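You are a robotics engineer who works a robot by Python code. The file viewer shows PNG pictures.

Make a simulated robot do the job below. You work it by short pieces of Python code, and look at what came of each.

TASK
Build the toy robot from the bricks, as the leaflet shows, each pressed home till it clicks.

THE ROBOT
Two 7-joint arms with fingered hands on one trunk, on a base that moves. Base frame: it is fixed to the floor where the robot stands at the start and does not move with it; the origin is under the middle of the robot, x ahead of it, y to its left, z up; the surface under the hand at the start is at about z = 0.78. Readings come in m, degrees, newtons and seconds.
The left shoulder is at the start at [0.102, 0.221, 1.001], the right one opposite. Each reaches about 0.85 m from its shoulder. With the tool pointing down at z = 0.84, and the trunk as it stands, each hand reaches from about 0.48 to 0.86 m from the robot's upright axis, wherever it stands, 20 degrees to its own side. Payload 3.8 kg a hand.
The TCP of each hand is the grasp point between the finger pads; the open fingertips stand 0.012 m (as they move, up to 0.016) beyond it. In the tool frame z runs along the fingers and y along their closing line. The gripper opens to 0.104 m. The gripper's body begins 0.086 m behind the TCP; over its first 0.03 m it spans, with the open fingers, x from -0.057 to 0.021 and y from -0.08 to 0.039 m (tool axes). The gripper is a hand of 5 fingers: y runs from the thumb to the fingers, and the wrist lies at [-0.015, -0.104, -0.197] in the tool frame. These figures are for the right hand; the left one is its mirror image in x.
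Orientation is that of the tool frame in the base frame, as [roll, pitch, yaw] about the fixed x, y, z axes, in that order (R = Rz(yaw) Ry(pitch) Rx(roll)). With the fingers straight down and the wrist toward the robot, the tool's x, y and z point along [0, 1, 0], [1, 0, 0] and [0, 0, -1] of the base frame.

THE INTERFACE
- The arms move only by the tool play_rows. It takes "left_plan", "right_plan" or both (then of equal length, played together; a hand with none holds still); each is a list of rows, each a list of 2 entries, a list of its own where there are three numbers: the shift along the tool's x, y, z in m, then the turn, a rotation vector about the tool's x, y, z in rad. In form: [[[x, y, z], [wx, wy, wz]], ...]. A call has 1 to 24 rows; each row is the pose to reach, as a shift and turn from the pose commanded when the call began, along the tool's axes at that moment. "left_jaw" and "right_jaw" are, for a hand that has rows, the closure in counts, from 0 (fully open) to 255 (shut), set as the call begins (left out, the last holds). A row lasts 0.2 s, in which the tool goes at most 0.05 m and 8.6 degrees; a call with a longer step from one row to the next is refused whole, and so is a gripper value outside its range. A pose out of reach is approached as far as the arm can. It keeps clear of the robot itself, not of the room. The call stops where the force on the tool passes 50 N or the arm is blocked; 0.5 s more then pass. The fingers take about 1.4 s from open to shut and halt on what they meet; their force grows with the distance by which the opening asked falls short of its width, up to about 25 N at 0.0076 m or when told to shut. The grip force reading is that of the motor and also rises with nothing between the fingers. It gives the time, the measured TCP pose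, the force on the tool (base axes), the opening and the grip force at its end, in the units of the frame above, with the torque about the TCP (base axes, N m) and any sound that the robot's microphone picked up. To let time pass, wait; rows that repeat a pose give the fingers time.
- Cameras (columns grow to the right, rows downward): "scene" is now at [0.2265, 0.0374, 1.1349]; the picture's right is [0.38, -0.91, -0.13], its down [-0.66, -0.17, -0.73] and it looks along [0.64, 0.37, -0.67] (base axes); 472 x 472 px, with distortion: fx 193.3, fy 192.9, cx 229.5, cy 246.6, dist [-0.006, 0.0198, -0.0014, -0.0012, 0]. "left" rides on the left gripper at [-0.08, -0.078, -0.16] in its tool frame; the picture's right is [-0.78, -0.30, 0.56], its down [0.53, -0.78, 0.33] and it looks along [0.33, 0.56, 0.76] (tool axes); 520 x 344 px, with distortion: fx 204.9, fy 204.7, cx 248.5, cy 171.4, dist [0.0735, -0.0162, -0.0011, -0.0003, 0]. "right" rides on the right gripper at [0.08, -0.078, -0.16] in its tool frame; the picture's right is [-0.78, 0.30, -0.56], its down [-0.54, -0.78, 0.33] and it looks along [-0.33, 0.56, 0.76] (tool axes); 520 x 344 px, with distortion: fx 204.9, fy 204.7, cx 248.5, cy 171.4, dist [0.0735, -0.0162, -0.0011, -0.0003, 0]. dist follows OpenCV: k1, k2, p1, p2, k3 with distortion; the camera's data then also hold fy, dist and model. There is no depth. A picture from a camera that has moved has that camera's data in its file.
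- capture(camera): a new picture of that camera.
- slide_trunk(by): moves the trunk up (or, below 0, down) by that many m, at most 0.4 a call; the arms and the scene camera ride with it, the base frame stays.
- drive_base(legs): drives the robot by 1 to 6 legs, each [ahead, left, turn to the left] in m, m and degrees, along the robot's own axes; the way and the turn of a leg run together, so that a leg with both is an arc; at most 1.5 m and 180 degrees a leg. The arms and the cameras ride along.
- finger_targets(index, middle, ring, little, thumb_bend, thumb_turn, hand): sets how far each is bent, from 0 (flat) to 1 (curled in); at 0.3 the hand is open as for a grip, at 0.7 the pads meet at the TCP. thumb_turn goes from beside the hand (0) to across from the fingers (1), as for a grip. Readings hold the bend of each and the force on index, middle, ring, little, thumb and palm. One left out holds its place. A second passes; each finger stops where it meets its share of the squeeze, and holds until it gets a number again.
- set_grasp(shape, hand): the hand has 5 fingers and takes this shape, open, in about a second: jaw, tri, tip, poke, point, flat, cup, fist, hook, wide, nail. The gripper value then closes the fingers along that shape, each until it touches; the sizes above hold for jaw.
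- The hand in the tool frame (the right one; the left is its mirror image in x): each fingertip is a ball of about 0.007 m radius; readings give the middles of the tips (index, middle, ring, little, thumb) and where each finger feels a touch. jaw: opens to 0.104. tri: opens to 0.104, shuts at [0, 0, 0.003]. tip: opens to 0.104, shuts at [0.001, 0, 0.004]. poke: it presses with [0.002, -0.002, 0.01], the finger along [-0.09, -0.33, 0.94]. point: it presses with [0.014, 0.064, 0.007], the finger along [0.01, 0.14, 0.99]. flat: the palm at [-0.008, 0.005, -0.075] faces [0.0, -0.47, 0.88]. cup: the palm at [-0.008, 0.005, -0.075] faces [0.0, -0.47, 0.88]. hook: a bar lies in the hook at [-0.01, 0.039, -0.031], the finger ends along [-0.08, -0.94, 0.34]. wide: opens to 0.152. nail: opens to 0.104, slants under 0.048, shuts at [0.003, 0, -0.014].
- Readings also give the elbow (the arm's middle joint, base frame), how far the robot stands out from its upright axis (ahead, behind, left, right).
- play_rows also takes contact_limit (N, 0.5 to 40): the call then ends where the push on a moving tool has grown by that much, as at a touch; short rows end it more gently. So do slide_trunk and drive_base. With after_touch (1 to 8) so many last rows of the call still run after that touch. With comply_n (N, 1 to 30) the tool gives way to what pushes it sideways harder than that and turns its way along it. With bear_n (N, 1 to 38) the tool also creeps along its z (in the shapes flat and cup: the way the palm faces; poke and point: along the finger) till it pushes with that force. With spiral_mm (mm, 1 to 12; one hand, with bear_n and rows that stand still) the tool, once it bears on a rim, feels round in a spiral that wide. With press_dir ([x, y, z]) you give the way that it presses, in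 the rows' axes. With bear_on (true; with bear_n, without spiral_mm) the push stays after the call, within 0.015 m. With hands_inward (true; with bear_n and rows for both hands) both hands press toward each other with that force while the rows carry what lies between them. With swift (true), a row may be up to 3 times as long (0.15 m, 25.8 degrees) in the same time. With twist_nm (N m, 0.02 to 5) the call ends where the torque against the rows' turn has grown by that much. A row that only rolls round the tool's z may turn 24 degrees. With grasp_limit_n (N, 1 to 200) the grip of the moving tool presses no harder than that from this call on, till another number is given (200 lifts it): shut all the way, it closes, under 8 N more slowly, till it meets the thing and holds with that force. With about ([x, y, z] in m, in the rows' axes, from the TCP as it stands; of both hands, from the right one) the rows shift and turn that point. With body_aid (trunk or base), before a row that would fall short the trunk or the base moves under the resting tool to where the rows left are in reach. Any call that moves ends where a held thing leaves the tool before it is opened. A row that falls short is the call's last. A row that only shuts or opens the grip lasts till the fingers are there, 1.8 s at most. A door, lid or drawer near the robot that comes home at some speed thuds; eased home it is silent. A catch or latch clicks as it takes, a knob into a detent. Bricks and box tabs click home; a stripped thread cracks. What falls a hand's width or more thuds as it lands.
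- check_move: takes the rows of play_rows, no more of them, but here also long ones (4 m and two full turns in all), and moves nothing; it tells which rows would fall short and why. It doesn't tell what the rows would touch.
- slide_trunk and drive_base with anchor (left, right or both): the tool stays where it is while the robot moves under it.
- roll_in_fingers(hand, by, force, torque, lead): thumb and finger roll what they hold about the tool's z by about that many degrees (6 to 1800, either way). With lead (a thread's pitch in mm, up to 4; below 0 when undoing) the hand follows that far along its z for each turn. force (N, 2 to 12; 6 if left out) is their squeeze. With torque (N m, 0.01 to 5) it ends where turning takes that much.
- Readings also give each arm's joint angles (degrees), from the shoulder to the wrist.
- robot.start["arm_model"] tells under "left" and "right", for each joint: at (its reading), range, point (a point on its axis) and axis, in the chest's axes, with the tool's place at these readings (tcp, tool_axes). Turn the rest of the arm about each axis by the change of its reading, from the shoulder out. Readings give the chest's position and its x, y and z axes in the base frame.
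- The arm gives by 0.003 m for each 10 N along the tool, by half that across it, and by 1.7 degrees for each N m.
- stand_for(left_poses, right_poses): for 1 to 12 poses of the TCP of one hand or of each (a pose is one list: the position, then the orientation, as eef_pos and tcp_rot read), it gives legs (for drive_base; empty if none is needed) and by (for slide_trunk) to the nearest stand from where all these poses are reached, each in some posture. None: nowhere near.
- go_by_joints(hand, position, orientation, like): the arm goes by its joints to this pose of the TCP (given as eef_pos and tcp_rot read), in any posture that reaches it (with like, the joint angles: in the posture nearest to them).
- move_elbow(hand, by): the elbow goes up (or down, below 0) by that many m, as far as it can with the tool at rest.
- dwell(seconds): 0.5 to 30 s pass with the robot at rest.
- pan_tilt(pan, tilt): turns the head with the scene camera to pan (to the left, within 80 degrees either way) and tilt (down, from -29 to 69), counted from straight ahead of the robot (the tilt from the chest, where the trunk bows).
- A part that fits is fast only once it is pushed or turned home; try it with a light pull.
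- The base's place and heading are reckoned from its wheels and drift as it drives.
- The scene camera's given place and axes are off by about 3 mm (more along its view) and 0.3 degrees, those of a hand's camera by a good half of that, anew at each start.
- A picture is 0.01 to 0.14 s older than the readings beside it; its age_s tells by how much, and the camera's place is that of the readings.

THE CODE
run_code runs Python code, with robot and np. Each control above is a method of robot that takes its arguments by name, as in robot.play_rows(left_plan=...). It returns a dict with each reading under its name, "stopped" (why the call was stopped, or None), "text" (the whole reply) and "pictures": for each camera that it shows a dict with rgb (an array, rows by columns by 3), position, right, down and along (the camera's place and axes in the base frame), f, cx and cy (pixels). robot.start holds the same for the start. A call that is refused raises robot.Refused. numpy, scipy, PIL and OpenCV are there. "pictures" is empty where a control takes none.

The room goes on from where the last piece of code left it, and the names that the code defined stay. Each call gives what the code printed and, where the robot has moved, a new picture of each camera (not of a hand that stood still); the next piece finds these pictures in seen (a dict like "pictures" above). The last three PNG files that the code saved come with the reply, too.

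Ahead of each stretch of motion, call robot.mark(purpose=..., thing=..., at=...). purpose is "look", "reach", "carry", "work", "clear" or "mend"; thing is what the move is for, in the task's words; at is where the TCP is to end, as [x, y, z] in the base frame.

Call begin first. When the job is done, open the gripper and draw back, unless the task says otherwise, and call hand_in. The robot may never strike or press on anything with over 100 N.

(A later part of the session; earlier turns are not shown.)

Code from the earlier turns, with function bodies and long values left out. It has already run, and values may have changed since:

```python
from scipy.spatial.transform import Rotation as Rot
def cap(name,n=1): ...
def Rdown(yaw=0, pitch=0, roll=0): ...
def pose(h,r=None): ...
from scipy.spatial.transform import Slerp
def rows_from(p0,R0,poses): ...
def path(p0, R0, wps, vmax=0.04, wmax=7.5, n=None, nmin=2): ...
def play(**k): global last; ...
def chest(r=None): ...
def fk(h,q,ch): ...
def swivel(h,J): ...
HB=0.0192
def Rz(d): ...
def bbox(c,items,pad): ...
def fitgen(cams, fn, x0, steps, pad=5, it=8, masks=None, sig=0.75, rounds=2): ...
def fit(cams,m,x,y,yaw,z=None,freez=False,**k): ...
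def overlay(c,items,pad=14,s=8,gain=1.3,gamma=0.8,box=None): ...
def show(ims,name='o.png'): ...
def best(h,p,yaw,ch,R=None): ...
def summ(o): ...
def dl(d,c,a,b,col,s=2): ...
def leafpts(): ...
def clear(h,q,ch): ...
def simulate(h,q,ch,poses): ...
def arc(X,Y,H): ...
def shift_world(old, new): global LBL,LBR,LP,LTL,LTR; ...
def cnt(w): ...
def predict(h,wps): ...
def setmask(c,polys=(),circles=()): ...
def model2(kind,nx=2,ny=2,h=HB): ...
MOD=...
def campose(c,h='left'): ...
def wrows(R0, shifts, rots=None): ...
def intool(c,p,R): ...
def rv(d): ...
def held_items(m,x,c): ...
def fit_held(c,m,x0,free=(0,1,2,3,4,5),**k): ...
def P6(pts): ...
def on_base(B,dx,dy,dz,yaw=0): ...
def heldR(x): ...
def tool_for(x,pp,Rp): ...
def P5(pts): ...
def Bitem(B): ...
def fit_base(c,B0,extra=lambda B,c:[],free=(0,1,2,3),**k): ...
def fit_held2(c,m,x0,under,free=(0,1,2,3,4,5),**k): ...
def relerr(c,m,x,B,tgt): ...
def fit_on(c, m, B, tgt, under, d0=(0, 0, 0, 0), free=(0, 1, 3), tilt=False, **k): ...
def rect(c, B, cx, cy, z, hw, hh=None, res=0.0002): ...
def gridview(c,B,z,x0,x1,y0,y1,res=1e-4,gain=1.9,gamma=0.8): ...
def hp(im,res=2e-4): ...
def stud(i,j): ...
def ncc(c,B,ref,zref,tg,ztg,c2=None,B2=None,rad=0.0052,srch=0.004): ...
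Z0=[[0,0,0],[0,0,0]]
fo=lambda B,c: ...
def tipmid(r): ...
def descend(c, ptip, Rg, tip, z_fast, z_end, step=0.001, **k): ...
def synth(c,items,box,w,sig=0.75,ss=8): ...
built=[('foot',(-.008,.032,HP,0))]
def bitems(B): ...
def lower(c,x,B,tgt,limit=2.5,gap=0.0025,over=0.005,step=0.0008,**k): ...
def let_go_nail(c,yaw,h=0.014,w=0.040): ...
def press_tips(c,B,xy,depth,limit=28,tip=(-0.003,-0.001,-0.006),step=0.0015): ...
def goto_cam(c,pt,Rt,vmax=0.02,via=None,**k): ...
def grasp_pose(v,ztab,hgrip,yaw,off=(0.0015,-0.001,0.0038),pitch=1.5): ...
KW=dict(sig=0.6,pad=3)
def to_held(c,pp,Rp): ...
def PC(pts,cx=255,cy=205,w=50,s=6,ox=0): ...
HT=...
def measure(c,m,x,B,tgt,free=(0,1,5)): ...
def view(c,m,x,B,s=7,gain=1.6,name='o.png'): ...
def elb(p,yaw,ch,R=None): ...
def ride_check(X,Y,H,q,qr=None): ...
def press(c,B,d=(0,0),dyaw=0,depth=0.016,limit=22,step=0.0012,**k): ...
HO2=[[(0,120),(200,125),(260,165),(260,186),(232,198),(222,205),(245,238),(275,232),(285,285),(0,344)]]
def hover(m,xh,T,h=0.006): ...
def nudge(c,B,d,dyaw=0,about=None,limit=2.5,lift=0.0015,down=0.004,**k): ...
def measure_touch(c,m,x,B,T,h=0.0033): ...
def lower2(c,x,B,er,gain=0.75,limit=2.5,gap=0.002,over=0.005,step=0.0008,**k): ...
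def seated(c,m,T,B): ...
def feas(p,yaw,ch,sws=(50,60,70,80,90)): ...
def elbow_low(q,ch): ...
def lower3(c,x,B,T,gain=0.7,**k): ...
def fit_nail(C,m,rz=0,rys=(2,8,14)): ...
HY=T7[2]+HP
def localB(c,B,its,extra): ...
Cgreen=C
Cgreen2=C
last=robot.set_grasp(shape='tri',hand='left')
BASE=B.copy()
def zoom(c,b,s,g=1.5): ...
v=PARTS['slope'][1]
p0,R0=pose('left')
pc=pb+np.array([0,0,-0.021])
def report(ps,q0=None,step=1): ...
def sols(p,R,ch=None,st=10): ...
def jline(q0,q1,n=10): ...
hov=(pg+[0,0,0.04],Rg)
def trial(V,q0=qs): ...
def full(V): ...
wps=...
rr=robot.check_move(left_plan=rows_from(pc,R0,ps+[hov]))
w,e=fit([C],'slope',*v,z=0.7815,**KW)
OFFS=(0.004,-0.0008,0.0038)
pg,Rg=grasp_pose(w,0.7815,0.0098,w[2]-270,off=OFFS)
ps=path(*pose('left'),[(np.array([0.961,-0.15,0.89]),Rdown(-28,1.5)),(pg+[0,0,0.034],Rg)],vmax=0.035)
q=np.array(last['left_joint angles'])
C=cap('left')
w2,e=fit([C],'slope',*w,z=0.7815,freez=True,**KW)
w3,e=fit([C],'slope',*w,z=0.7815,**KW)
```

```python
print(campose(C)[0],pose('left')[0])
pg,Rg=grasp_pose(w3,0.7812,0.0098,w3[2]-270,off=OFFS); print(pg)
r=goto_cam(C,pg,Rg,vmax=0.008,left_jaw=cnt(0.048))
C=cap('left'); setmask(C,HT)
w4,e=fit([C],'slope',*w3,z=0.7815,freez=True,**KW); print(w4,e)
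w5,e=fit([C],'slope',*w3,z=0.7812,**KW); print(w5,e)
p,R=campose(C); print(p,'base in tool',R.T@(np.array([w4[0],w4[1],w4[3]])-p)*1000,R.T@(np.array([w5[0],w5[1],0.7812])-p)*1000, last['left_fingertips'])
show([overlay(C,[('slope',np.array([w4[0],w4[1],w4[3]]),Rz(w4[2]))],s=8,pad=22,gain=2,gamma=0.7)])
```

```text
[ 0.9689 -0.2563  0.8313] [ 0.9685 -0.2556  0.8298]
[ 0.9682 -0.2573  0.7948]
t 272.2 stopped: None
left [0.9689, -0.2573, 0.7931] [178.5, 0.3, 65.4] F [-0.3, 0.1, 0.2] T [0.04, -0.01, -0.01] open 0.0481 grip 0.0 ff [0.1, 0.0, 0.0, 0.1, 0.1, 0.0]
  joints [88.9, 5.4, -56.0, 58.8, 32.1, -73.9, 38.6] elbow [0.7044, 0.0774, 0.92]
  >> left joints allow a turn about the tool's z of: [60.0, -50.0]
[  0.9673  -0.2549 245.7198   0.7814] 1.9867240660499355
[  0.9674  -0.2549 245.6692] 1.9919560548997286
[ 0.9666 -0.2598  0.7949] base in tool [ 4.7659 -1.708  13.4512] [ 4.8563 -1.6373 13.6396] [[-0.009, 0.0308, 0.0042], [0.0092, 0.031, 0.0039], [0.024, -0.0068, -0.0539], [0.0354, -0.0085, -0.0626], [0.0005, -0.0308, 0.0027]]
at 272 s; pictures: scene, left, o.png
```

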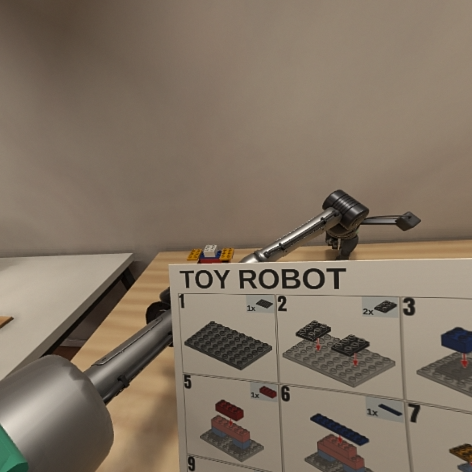

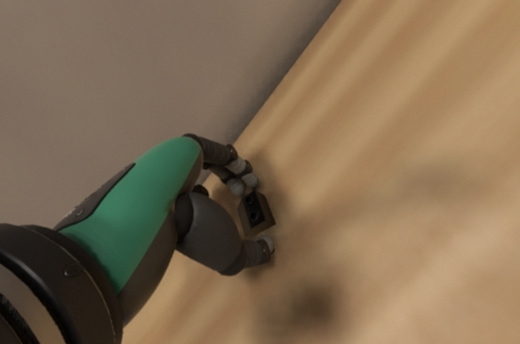

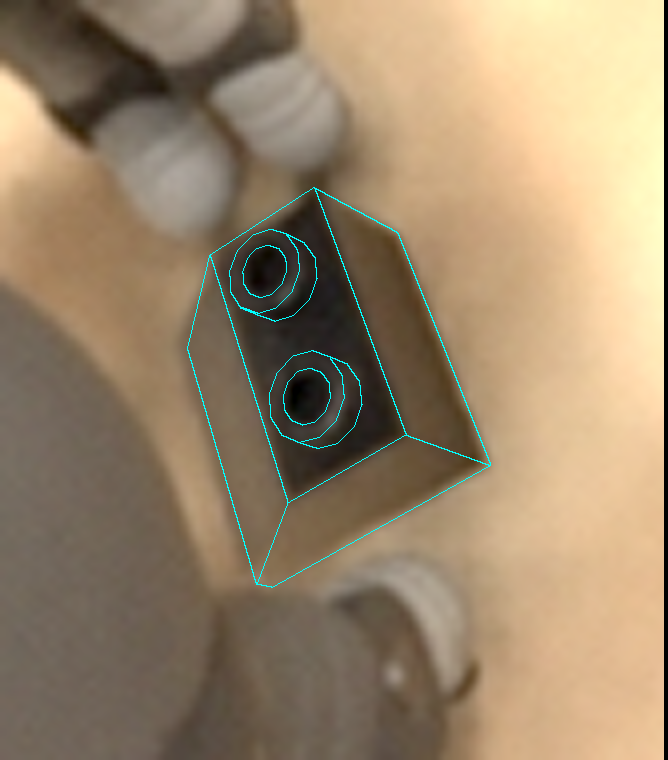

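```python
r=play(left_plan=[[[0.0011,-0.0005,0],[0,0,0]]])
r=play(left_plan=[Z0],left_jaw=255,grasp_limit_n=10)
C=cap('left'); setmask(C,HT)
x0=to_held(C,np.array([w4[0],w4[1],w4[3]]),Rz(w4[2])); print(x0)
x0[:3]=[0.0037,-0.001,0.0136]
xh,e=fit_held(C,'slope',x0,free=(0,1,5),it=10,**KW); print(xh*[1000,1000,1000,1,1,1],e)
x6,e=fit_held(C,'slope',xh,it=10,**KW); print(x6*[1000,1000,1000,1,1,1],e)
show([overlay(C,held_items('slope',xh,C),s=8,pad=22,gain=2,gamma=0.7)])
```

```text
t 272.8 stopped: None
left [0.9672, -0.2567, 0.7933] [178.5, 0.3, 65.4] F [0.3, 0.2, 0.4] T [0.02, 0.03, 0.04] open 0.0481 grip 0.0 ff [0.1, 0.1, 0.1, 0.0, 0.0, 0.1]
  joints [88.8, 5.6, -55.9, 59.1, 32.1, -74.0, 38.6] elbow [0.7056, 0.0794, 0.9211]
  >> left joints allow a turn about the tool's z of: [60.0, -50.0]
t 274.3 stopped: None
left [0.9671, -0.2568, 0.7935] [178.5, 0.3, 65.4] F [-0.7, -1.0, 1.0] T [-0.02, 0.01, 0.0] open 0.0279 grip 10.0 ff [3.4, 1.6, 0.0, 0.1, 4.9, 0.0]
  joints [88.9, 5.6, -55.9, 59.1, 32.2, -74.0, 38.6] elbow [0.7056, 0.0794, 0.9211]
  >> left_mean force: [0.07, 0.11, 0.14]
  >> left_touch: [[-0.0079, 0.0132, 0.0043], [0.0081, 0.0143, 0.0026], -, -, [0.0001, -0.0184, 0.0033]]
  >> right_mean force: [0.05, 0.15, -0.08]
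  >> left joints allow a turn about the tool's z of: [60.0, -50.0]
[  0.0023  -0.0009   0.015    1.5454   0.2534 179.5367]
[  3.6434  -3.5522  13.6      1.5454   0.2534 182.3668] 2.691060543731685
[  3.8295  -3.2724  13.035   -0.0115   2.2246 182.8069] 2.4263982855994737
at 274 s; pictures: scene, left, o.png
```

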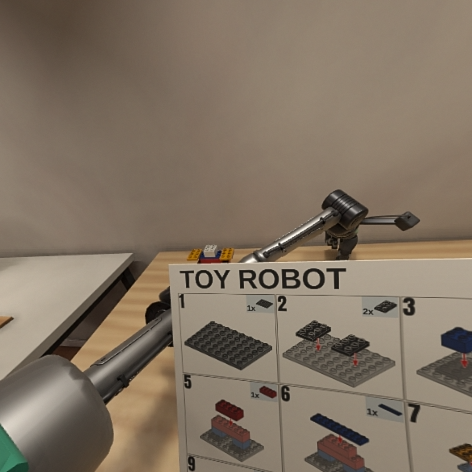

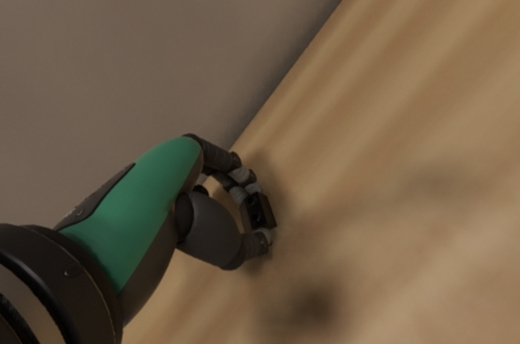

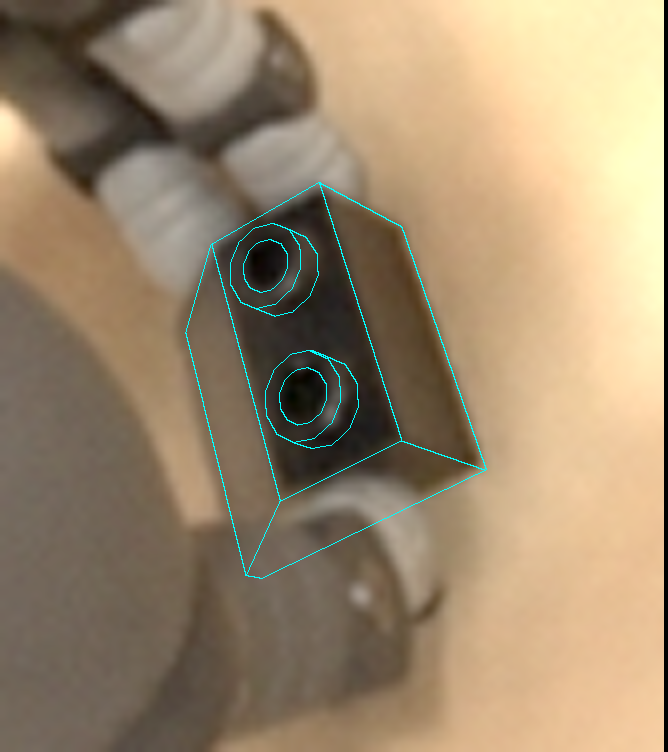

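```python
T11=(0,0,HY+HB,0)
pt,Rt=hover('slope',xh,T11,0.008); print(pt,np.degrees(np.arctan2(Rt[1,1],Rt[0,1])))
p,R=campose(C)
via=[(p+[0,0.002,0.03],R),(np.array([0.945,-0.13,0.89]),Rdown(-5,1.5)),(np.array([0.935,0.05,0.925]),Rdown(62,1.5))]
ps=path(p,R,via+[(pt,Rt)],vmax=0.032); print(len(ps))
report(ps+[(pt-[0,0,0.012],Rt)])
rr=robot.check_move(left_plan=rows_from(p,R,ps+[(pt-[0,0,0.012],Rt)])); print(rr['text'][:500])
sols(pt-[0,0,0.012],Rt,st=5)
```

```text
[0.9428 0.1149 0.9031] 88.76224883579789
21
[ 0.967 -0.257  0.805] [ 90   5 -56  59  33 -75  38] True sw 53 low 0.074 [ 91  35  40  39  89 186 184 239]
[ 0.967 -0.255  0.826] [ 92   5 -55  59  34 -77  37] True sw 53 low 0.084 [ 91  35  40  40  93 183 188 242]
[ 0.965 -0.242  0.845] [ 92   7 -54  63  34 -80  39] True sw 53 low 0.087 [ 91  38  46  43 101 178 189 244]
[ 0.959 -0.216  0.861] [ 92  12 -53  70  34 -86  43] True sw 53 low 0.085 [ 91  45  59  54 113 169 187 244]
[ 0.953 -0.182  0.875] [ 91  16 -52  78  33 -92  47] True sw 54 low 0.082 [ 91  54  73  68 124 158 178 247]
[ 0.947 -0.149  0.885] [ 90  20 -51  84  32 -97  52] True sw 54 low 0.08 [ 91  61  85  82 127 150 170 237]
[ 0.944 -0.124  0.892] [  89   23  -50   88   32 -102   55] True sw 54 low 0.079 [ 91  67  92  90 126 146 166 230]
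[ 0.943 -0.102  0.898] [  89   25  -49   90   31 -106   59] True sw 55 low 0.08 [ 91  70  96  96 124 143 163 223]
[ 0.941 -0.082  0.903] [  89   26  -48   91   29 -110   63] True sw 55 low 0.081 [ 91  73 100 100 122 142 162 217]
[ 0.94  -0.062  0.908] [  90   27  -48   92   28 -114   68] True sw 55 low 0.083 [ 91  74 102 103 122 143 163 213]
[ 0.938 -0.043  0.913] [  92   29  -51   92   30 -115   74] False sw 58 low 0.096 [ 91  79 107 107 122 146 166 214]
[ 0.937 -0.025  0.917] [  98   33  -58   92   37 -115   84] False sw 65 low 0.122 [ 91  87 116 113 124 150 170 214]
[ 0.936 -0.007  0.92 ] [ 105   36  -68   91   46 -115   94] False sw 74 low 0.158 [ 91  96 126 117 128 156 176 213]
[0.936 0.011 0.923] [ 114   38  -79   90   56 -115  103] False sw 83 low 0.193 [ 91 104 134 120 134 164 184 213]
[0.935 0.029 0.924] [ 122   39  -89   88   64 -115  111] False sw 91 low 0.221 [ 91 110 140 124 141 173 193 211]
[0.935 0.046 0.925] [ 128   40  -97   87   70 -115  117] False sw 97 low 0.24 [ 91 114 144 128 148 183 203 211]
[0.935 0.064 0.924] [ 132   40 -104   85   76 -115  123] False sw 102 low 0.252 [ 91 118 148 132 154 194 214 212]
[0.937 0.081 0.919] [ 135   40 -110   83   80 -115  127] False sw 106 low 0.259 [ 91 120 150 134 161 205 225 216]
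[0.94  0.098 0.911] [ 136   39 -114   80   84 -115  132] False sw 109 low 0.261 [ 91 120 150 135 167 216 238 221]
[0.942 0.111 0.905] [ 137   39 -117   78   86 -115  135] False sw 111 low 0.262 [ 91 121 151 135 171 224 248 227]
[0.943 0.115 0.903] [ 137   39 -118   77   88 -115  136] False sw 112 low 0.263 [ 91 121 151 134 173 226 251 228]
[0.943 0.115 0.891] [ 136   39 -119   78   87 -114  137] True sw 112 low 0.259 [ 91 120 150 134 172 226 249 230]
every row is in reach
left fingertips at the last pose, as now bent (base frame): [[0.95, 0.134, 0.885], [0.932, 0.136, 0.886], [0.916, 0.108, 0.945], [0.905, 0.107, 0.951], [0.941, 0.092, 0.885]]
  sw 115 [ 139   38 -123   78   90 -112  137] low 0.266 [ 91 121 151 133 171 226 249 231]
  sw 115 [ 139   38 -123   78  -90  112  -43] low 0.266 [ 91 121 151 133 171 226 249 231]
  sw 115 [ -41  142   57   78   90 -112  137] low 0.266 [ 91 121 151 133 171 226 249 231]
  sw 115 [-41 142  57  78 -90 112 -43] low 0.266 [ 91 121 151 133 171 226 249 231]
  sw 120 [ 142   36 -128   78   94 -109  137] low 0.277 [ 91 121 151 132 170 226 249 231]
  sw 120 [ 142   36 -128   78  -86  109  -43] low 0.277 [ 91 121 151 132 170 226 249 231]
  sw 120 [ -38  144   52   78   94 -109  137] low 0.277 [ 91 121 151 132 170 226 249 231]
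  sw 120 [-38 144  52  78 -86 109 -43] low 0.277 [ 91 121 151 132 170 226 249 231]
  sw 125 [ 145   34 -134   78   98 -106  137] low 0.287 [ 91 121 151 130 169 226 249 231]
  sw 125 [ 145   34 -134   78  -82  106  -43] low 0.287 [ 91 121 151 130 169 226 249 231]
  sw 130 [ 148   31 -139   78  102 -103  136] low 0.298 [ 91 121 150 129 167 226 249 231]
  sw 130 [ 148   31 -139   78  -78  103  -44] low 0.298 [ 91 121 150 129 167 226 249 231]
  sw 135 [ 150   29 -144   78  106 -100  135] low 0.308 [ 91 121 149 127 166 226 249 231]
  sw 135 [ 150   29 -144   78  -74  100  -45] low 0.308 [ 91 121 149 127 166 226 249 231]
at 274 s; pictures: scene
```

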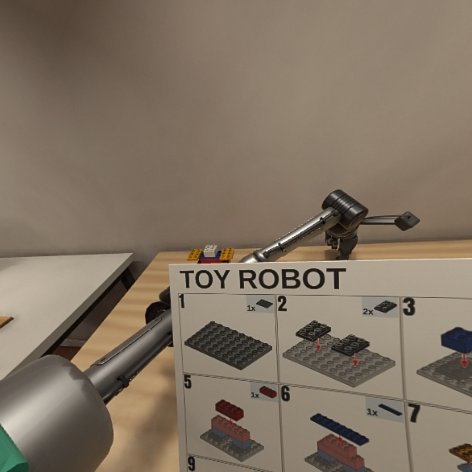

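```python
pt,Rt=hover('slope',xh,T11,0.011)
via=[(p+[0,0.002,0.03],R),(np.array([0.945,-0.13,0.89]),Rdown(-5,1.5)),(np.array([0.935,0.05,0.928]),Rdown(62,1.5))]
ps=path(p,R,via+[(pt,Rt)],vmax=0.032)
robot.mark(purpose='carry',thing='black 2x2 slope',at=[float(pt[0]),float(pt[1]),float(pt[2]-0.014)])
r=play(left_plan=rows_from(p,R,ps))
C=cap('left'); setmask(C,HT)
B,x2,er=measure(C,'slope',xh,BASE,T11)
view(C,'slope',x2,B,gain=1.8)
```

```text
t 279.0 stopped: None
left [0.9405, 0.117, 0.9032] [178.6, 0.2, 178.9] F [-0.3, 0.2, -0.2] T [0.02, 0.02, -0.01] open 0.026 grip 10.0 ff [6.3, 3.7, 0.0, 0.1, 10.0, 0.0]
  joints [136.3, 39.8, -117.4, 78.4, 86.9, -115.7, 136.6] elbow [0.7021, 0.255, 1.1061]
  >> left_touch: [[-0.009, 0.0124, 0.0044], [0.0084, 0.0133, 0.0029], -, -, [-0.0013, -0.0176, 0.0031]]
  >> left joints allow a turn about the tool's z of: [240.0, -40.0]
B [ 0.9397  0.1111 -3.1638  0.7816] 5.74 held [  3.3242  -3.1491  13.6      1.5454   0.2534 180.077 ] 4.1 
  err mm [-2.3269  2.4359 12.6131] deg [0.0091 0.0406 1.9604]
at 279 s; pictures: scene, left, o.png
```

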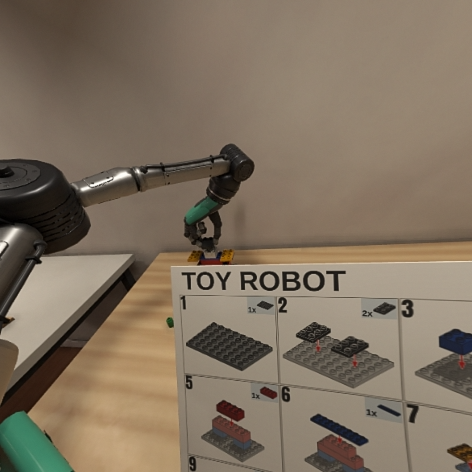

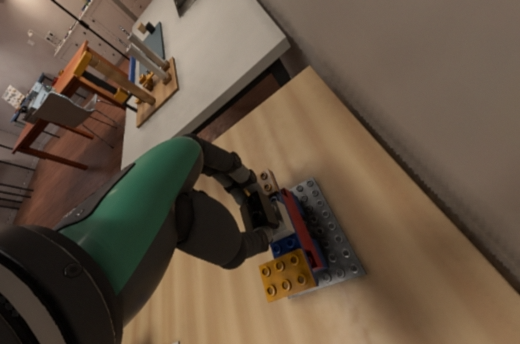

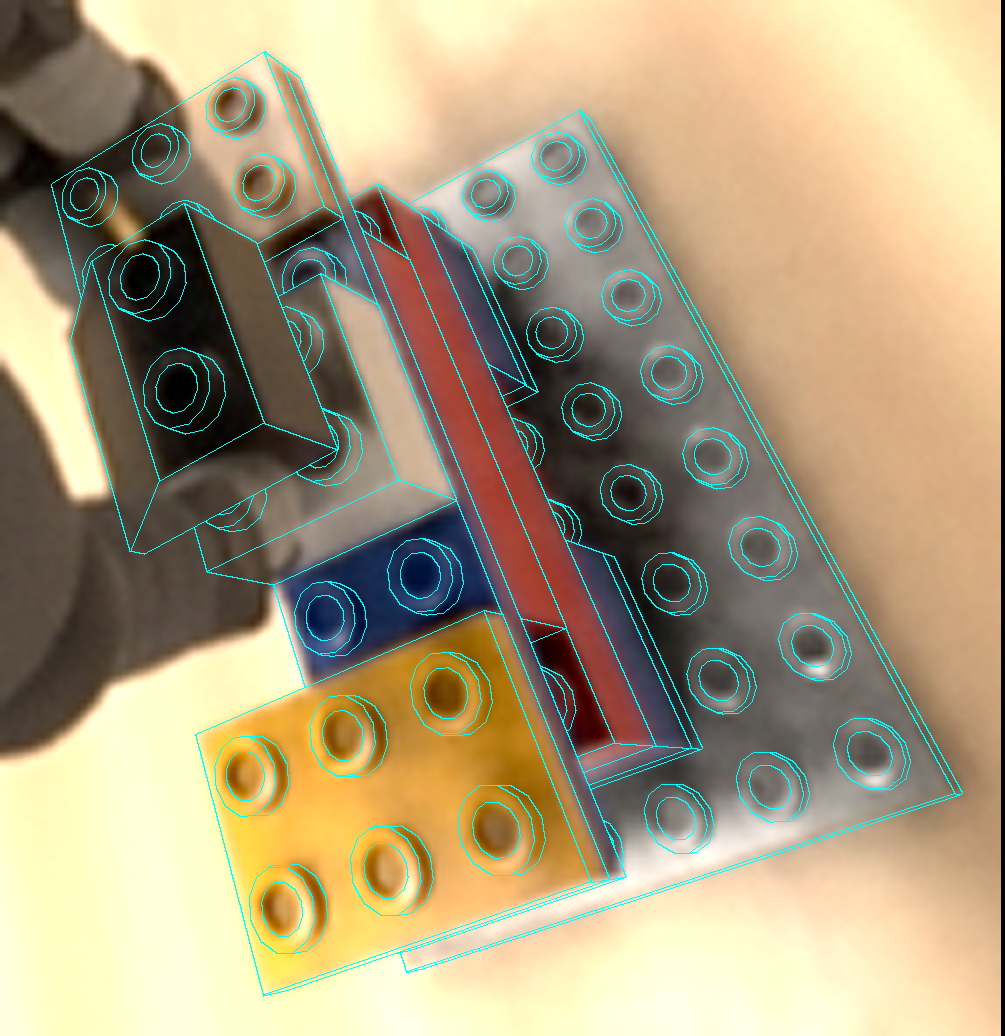

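```python
x6,e=fit_held2(C,'slope',x2,[Bitem(B)]+bitems(B),it=10,**KW); print(x6*[1000,1000,1000,1,1,1],e, relerr(C,'slope',x6,B,T11))
robot.mark(purpose='work',thing='black 2x2 slope',at=[float(a) for a in tool_for(x2,*on_base(B,*T11))[0]])
r=lower2(C,x2,B,er,gain=0.8,limit=3)
C=cap('left'); setmask(C,HT)
B,x2,d=measure_touch(C,'slope',x2,B,T11)
view(C,'slope',x2,B,gain=1.8)
```

```text
[  3.0685  -3.1216  13.1071   0.3015   1.6162 181.0137] 3.8757012349098394 (array([-2.0737,  2.459 , 13.1076]), array([1.2159, 1.436 , 1.0445]))
t 281.3 stopped: stopped in row 9 (left hand): the force on the tool changed by as much as was asked; the commanded pose now lies on the row's line, as far along as the tool got
left [0.9431, 0.114, 0.8932] [178.5, 0.2, 177.2] F [-0.9, -0.2, 1.7] T [0.0, 0.03, 0.05] open 0.0256 grip 9.7 ff [5.3, 4.2, 0.0, 0.0, 9.8, 0.0]
  joints [135.3, 39.8, -117.3, 78.9, 85.9, -114.4, 135.9] elbow [0.7044, 0.254, 1.104]
  >> left_touch: [[-0.0083, 0.0127, 0.0043], [0.0085, 0.0143, 0.0034], -, -, [0.0008, -0.0175, 0.0022]]
  >> left joints allow a turn about the tool's z of: [240.0, -40.0]
  >> stopped in row 9 (left hand): the force on the tool changed by as much as was asked; the commanded pose now lies on the row's line, as far along as the tool got
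B [ 0.9411  0.1104 -3.7349  0.7806] 5.31 held [  4.3389  -2.8954  13.6      1.5454   0.2534 180.792 ] 3.53 
  err mm [-1.0791  0.2154  3.4569] deg [-0.0274  0.1454  0.0092]
  level at 3.3 mm [-1.2798  0.6783  3.3    -0.2188  0.      0.    ] 3.55
at 281 s; pictures: scene, left, o.png
```

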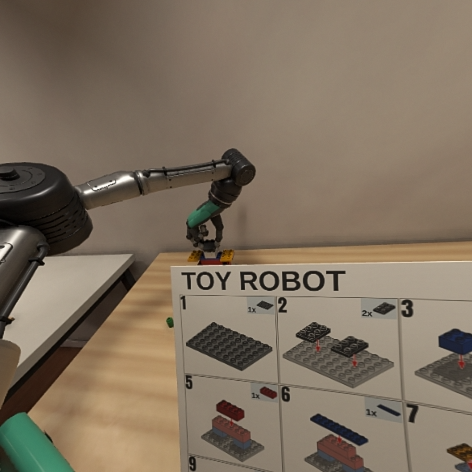

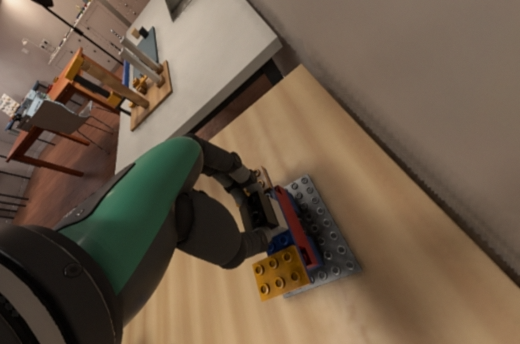

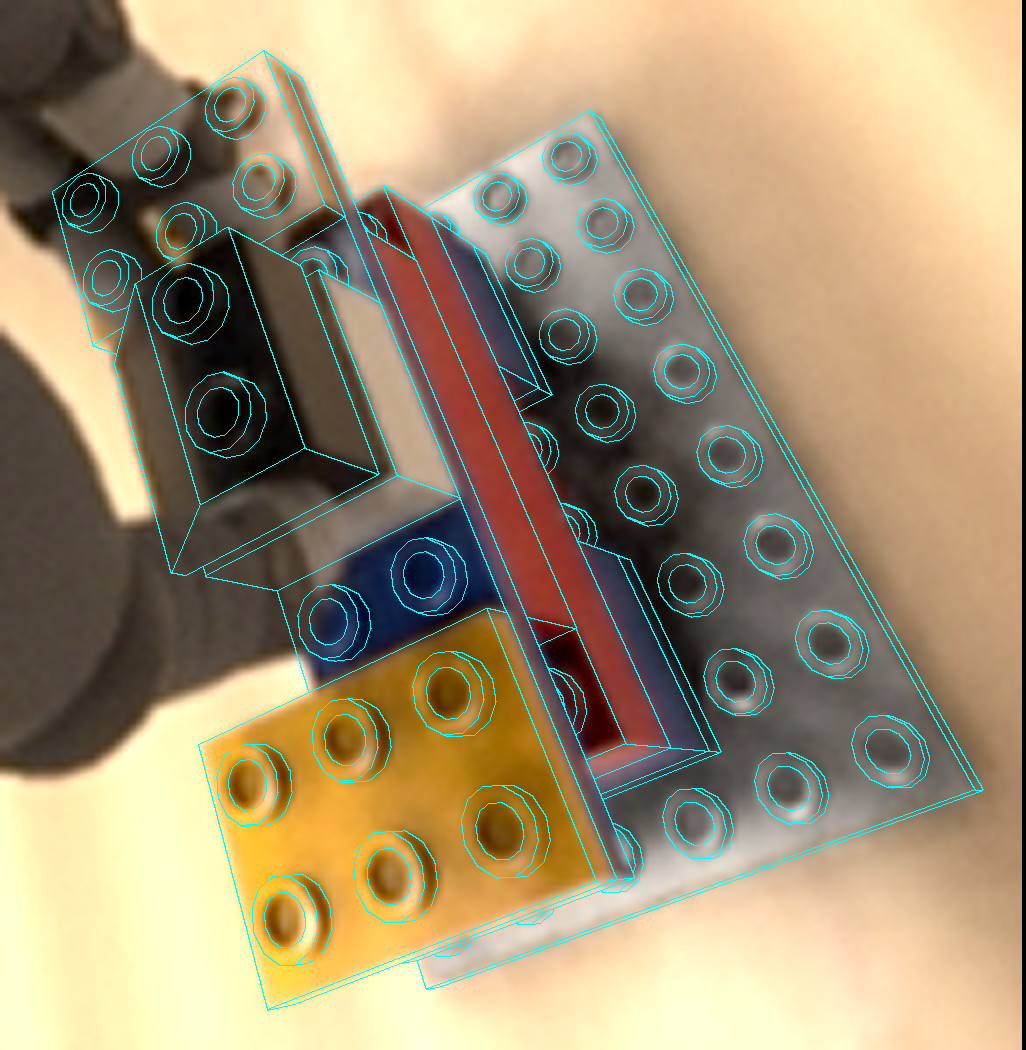

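```python
top=bitems(B)[6:]
B2=localB(C,B,top,held_items('slope',x2,C))
d,e,it=fit_on(C,'slope',B2,T11,[Bitem(B2)]+bitems(B2),(-0.001,0.0003,0.0033,0),**KW); print(d*[1000,1000,1000,1,1,1],e)
d6,e,it6=fit_on(C,'slope',B2,T11,[Bitem(B2)]+bitems(B2),(-0.001,0.0003,0.0033,0),free=(0,1,3,4,5),**KW); print(d6*[1000,1000,1000,1,1,1],e)
its=[Bitem(B2)]+bitems(B2)+it
b=(235,165,310,270)
show([overlay(C,its,box=b,s=9,gain=2.0,gamma=0.7),zoom(C,b,9,2.2)])
```

```text
local B [ 0.941   0.1104 -3.7253  0.7806] [-0.0122 -0.0146  0.0095  0.    ] 4.88
[-1.2499  0.8554  3.3    -0.2466  0.      0.    ] 3.564245239246301
[-0.9978  0.4794  3.3    -0.746   0.95    3.207 ] 2.9694530886443373
at 281 s; pictures: o.png
```

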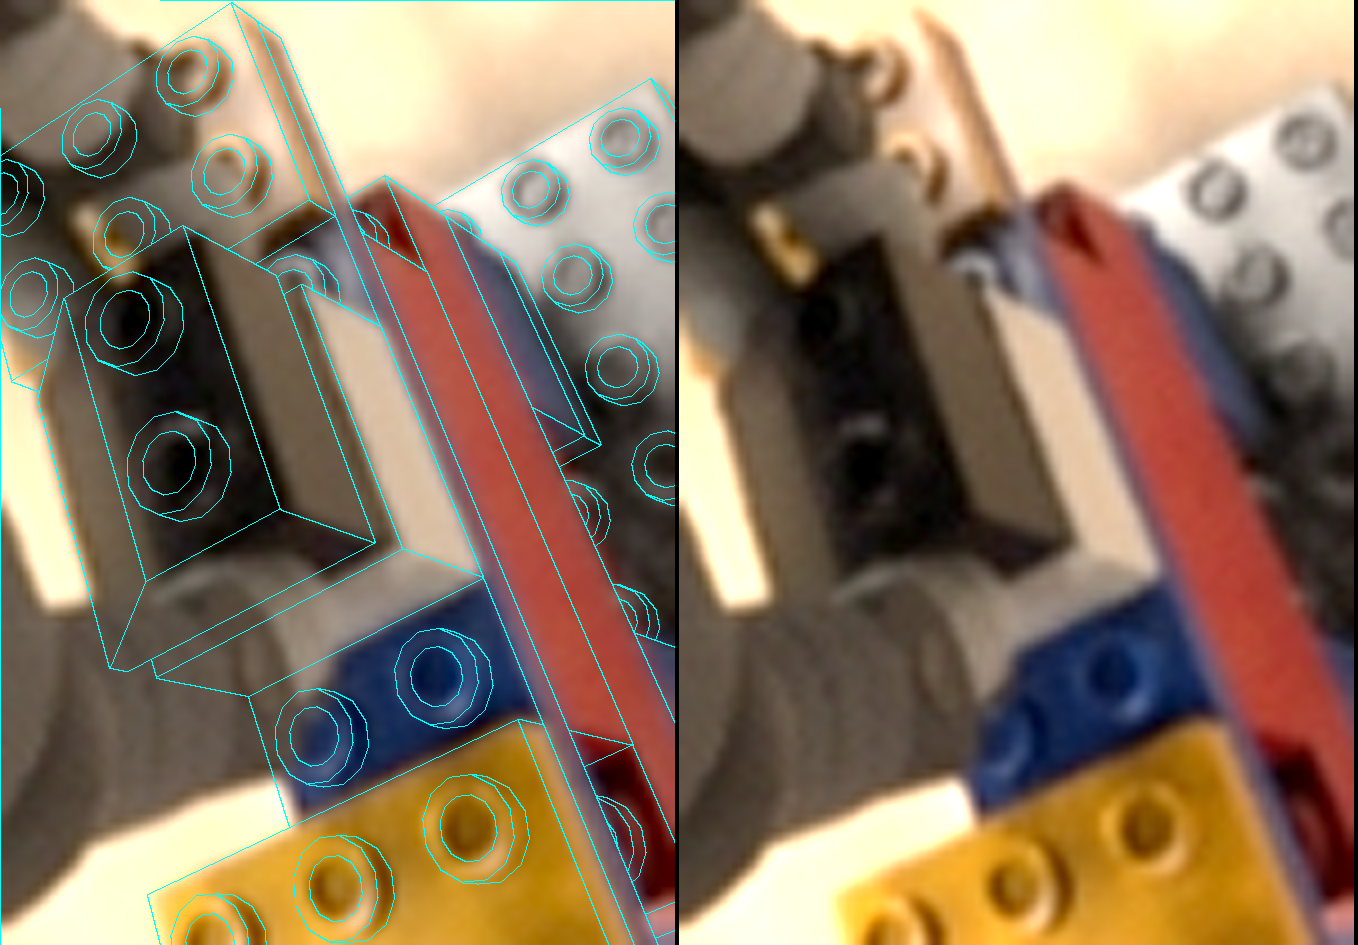

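```python
p,R=campose(C); ab=np.array([0.0043,-0.003,0.0133])
Rn=Rot.from_rotvec(Rz(B[2])@np.radians([-0.7,-2.6,0.4])).as_matrix()@R; Rh=Slerp([0,1],Rot.from_matrix([R,Rn]))(0.5).as_matrix()
lat=Rz(B[2])@[0.00055,-0.00025,0]; lift=0.0015
ps=[(p+[0,0,lift],R),(p+lat/2+R@ab-Rh@ab+[0,0,lift],Rh)]+[(p+lat+R@ab-Rn@ab+[0,0,z],Rn) for z in np.arange(lift,-0.005,-0.0007)]
print(robot.check_move(left_plan=rows_from(p,R,ps))['text'][:80])
r=play(left_plan=rows_from(p,R,ps),contact_limit=3.5)
C=cap('left'); setmask(C,HT)
x2[3:5]=[0.5,3.2]
B,x2,d=measure_touch(C,'slope',x2,B,T11)
d6,e,it6=fit_on(C,'slope',B,T11,[Bitem(B)]+bitems(B),d[:4],free=(0,1,3,4,5),**KW); print(d6*[1000,1000,1000,1,1,1],e)
its=[Bitem(B)]+bitems(B)+it6
show([overlay(C,its,box=b,s=9,gain=2.0,gamma=0.7),zoom(C,b,9,2.2)])
```

```text
every row is in reach
left fingertips at the last pose, as now bent (base frame)
t 283.9 stopped: stopped in row 11 (left hand): the force on the tool changed by as much as was asked; the commanded pose now lies on the row's line, as far along as the tool got
left [0.9432, 0.1143, 0.8931] [179.1, 2.7, 177.4] F [-0.3, -0.2, 2.4] T [0.01, 0.04, -0.01] open 0.0256 grip 10.3 ff [5.4, 5.1, 0.1, 0.1, 10.2, 0.1]
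  joints [138.1, 40.4, -120.5, 81.6, 87.1, -111.7, 138.6] elbow [0.6986, 0.2564, 1.1135]
  >> left_touch: [[-0.0082, 0.0133, 0.0036], [0.009, 0.0144, 0.003], -, -, [0.0003, -0.018, 0.0027]]
  >> left joints allow a turn about the tool's z of: [250.0, -50.0]
  >> stopped in row 11 (left hand): the force on the tool changed by as much as was asked; the commanded pose now lies on the row's line, as far along as the tool got
B [ 0.9386  0.1102 -4.9879  0.7814] 4.97 held [  4.7552  -2.3855  13.6      0.5      3.2    182.543 ] 3.2 
  err mm [-0.9014  0.4711  3.0701] deg [ 0.4312  0.5727 -0.0676]
  level at 3.3 mm [-0.9014  0.4711  3.3    -0.0676  0.      0.    ] 3.35
[-0.8041  0.4851  3.3    -0.666   1.3776  2.4416] 2.926780845452895
at 284 s; pictures: scene, o.png
```

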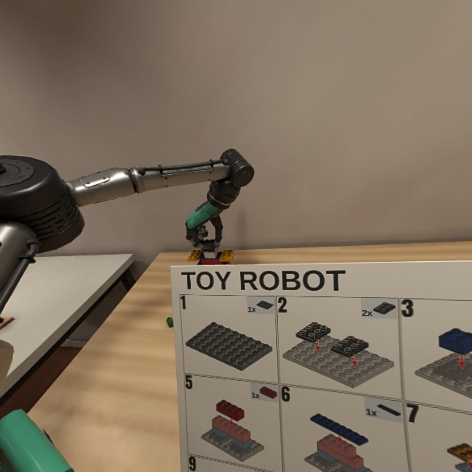

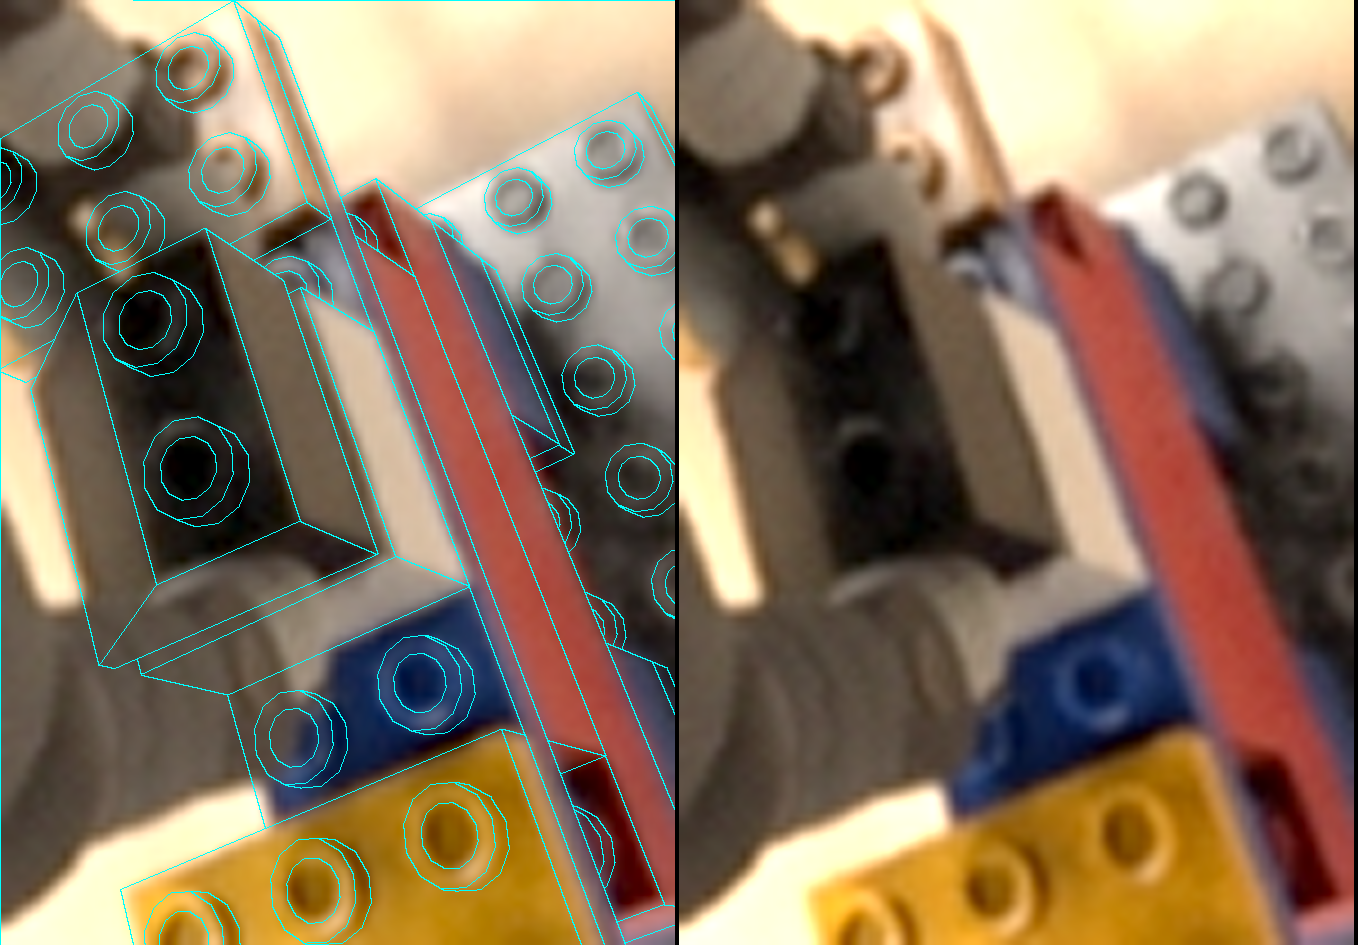

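```python
pb=pose('left')[0].copy()
r=press(C,B,depth=0.021,limit=26,step=0.0015,grasp_limit_n=200)
C=cap('left'); setmask(C,HT)
B,d=seated(C,'slope',T11,B)
for h in (0,0.0033):
    d,e,it=fit_on(C,'slope',B,T11,[Bitem(B)]+bitems(B),(0,0,h,0),**KW); print(h,d*[1000,1000,1000,1,1,1],e)
its=[Bitem(B)]+bitems(B)+[('slope',*on_base(B,*T11))]
show([overlay(C,its,box=b,s=9,gain=2.0,gamma=0.7),zoom(C,b,9,2.2)])
```

```text
t 287.3 stopped: stopped in row 14 (left hand): the force on the tool changed by as much as was asked; the commanded pose now lies on the row's line, as far along as the tool got
left [0.9443, 0.1136, 0.8886] [179.1, 3.4, 177.4] F [0.9, -1.9, 4.6] T [0.0, 0.02, 0.0] open 0.0218 grip 25.1 ff [13.5, 12.0, 0.1, 0.0, 26.7, 0.0]
  joints [137.4, 41.0, -119.8, 82.3, 86.2, -111.4, 139.4] elbow [0.6992, 0.2608, 1.107]
  >> left_touch: [[-0.0097, 0.0118, 0.0036], [0.0096, 0.0143, 0.0027], -, -, [-0.0009, -0.0186, 0.0033]]
  >> left joints allow a turn about the tool's z of: [260.0, -50.0]
  >> heard: click
  >> stopped in row 14 (left hand): the force on the tool changed by as much as was asked; the commanded pose now lies on the row's line, as far along as the tool got
[ 0.9429  0.1094 -4.8913  0.7824] offset if seated [-0.729   0.7366  0.      0.0821  0.      0.    ] 2.86
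0 [-0.729   0.7366  0.      0.0821  0.      0.    ] 2.8566770354079196
0.0033 [ 0.9641 -1.0101  3.3     0.3151  0.      0.    ] 2.704188833882482
at 287 s; pictures: scene, left, o.png
```

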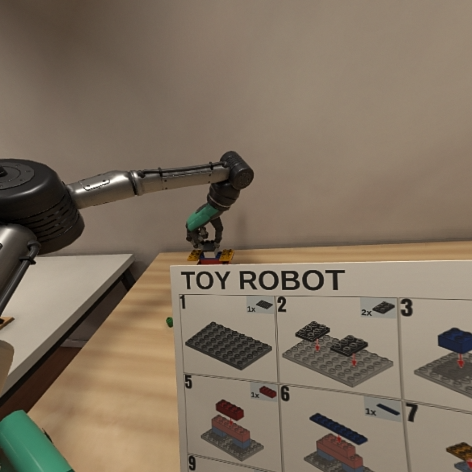

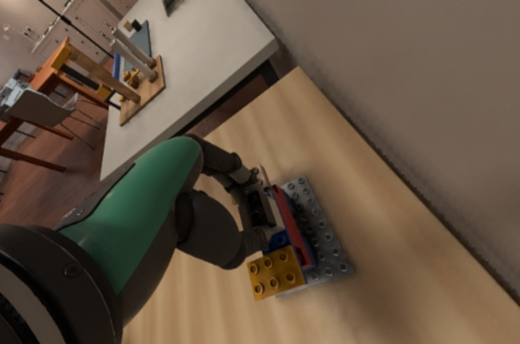

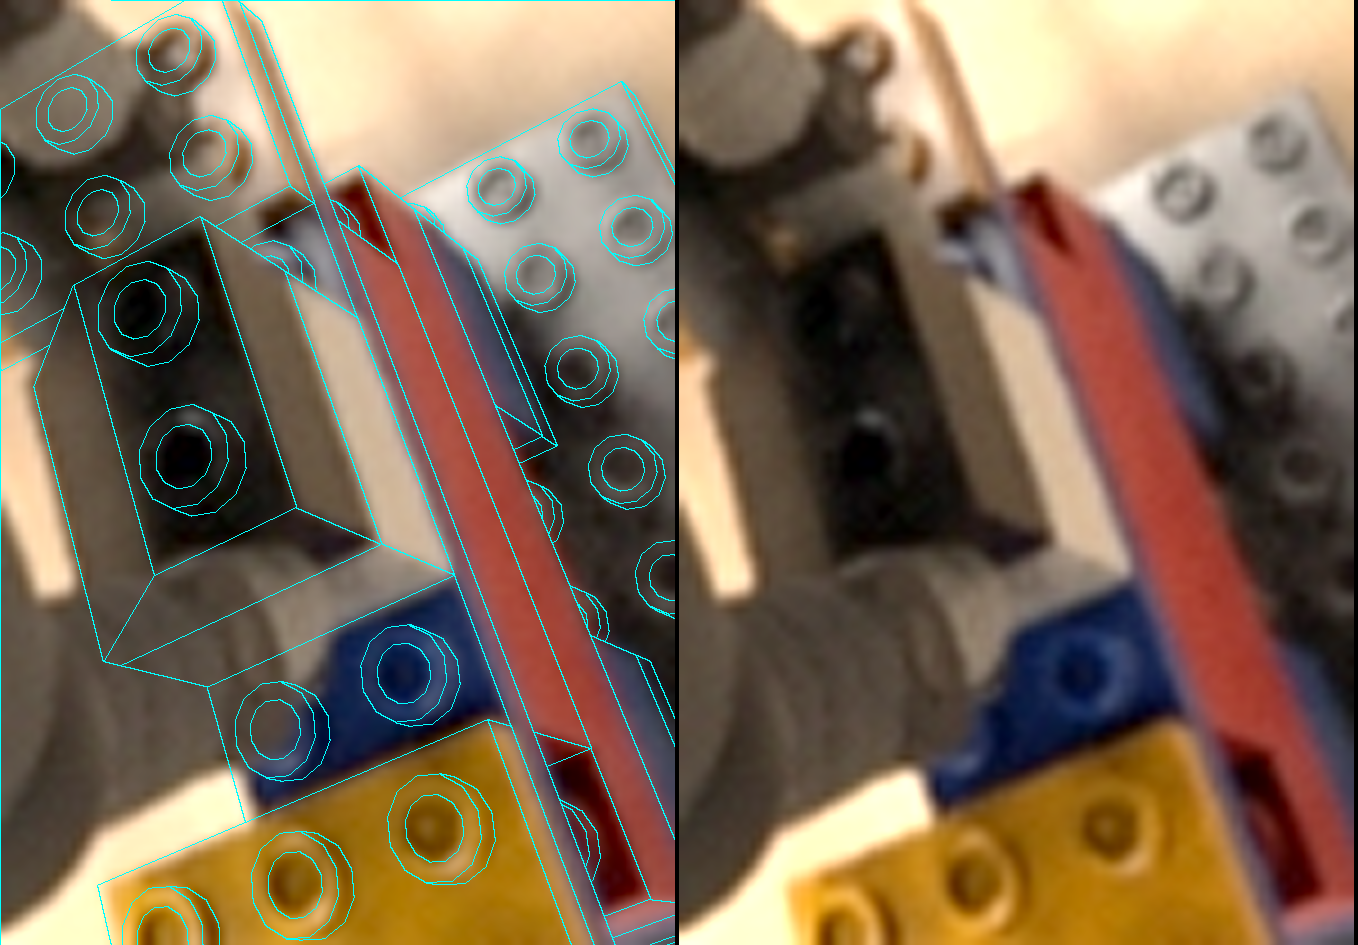

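```python
built.append(('slope',T11)); BASE=B.copy()
print([ (np.round(f[0].min(0),4).tolist(),np.round(f[0].max(0),4).tolist(),f[2]) for part in MOD['green'] for f in part if len(f[0])>4])
Cgreen2['mask']=np.ones((344,520),np.float32); Cgreen['mask']=np.ones((344,520),np.float32)
g1,e1=fit([Cgreen],'green',0.7617,0.1921,42,z=0.782,**KW); g2,e2=fit([Cgreen2],'green',0.7617,0.1921,42,z=0.7814,**KW); print(g1,e1,g2,e2)
it2=[('green',np.array([g2[0],g2[1],0.7814]),Rz(g2[2]))]; bb=bbox(Cgreen2,it2,12)
show([overlay(Cgreen2,it2,box=bb,s=9,gain=1.6),zoom(Cgreen2,bb,9,1.6)])
```

```text
[([-0.0079, -0.0079, 0.0192], [0.0079, 0.0079, 0.0192], 0), ([-0.0049, -0.0049, 0.0226], [0.0049, 0.0049, 0.0226], 5), ([-0.003, -0.003, 0.0226], [0.003, 0.003, 0.0226], 10)]
[ 0.7616  0.1921 34.8152] 5.722091930989661 [ 0.7621  0.1923 42.7546] 6.078000253839051
at 287 s; pictures: o.png
```

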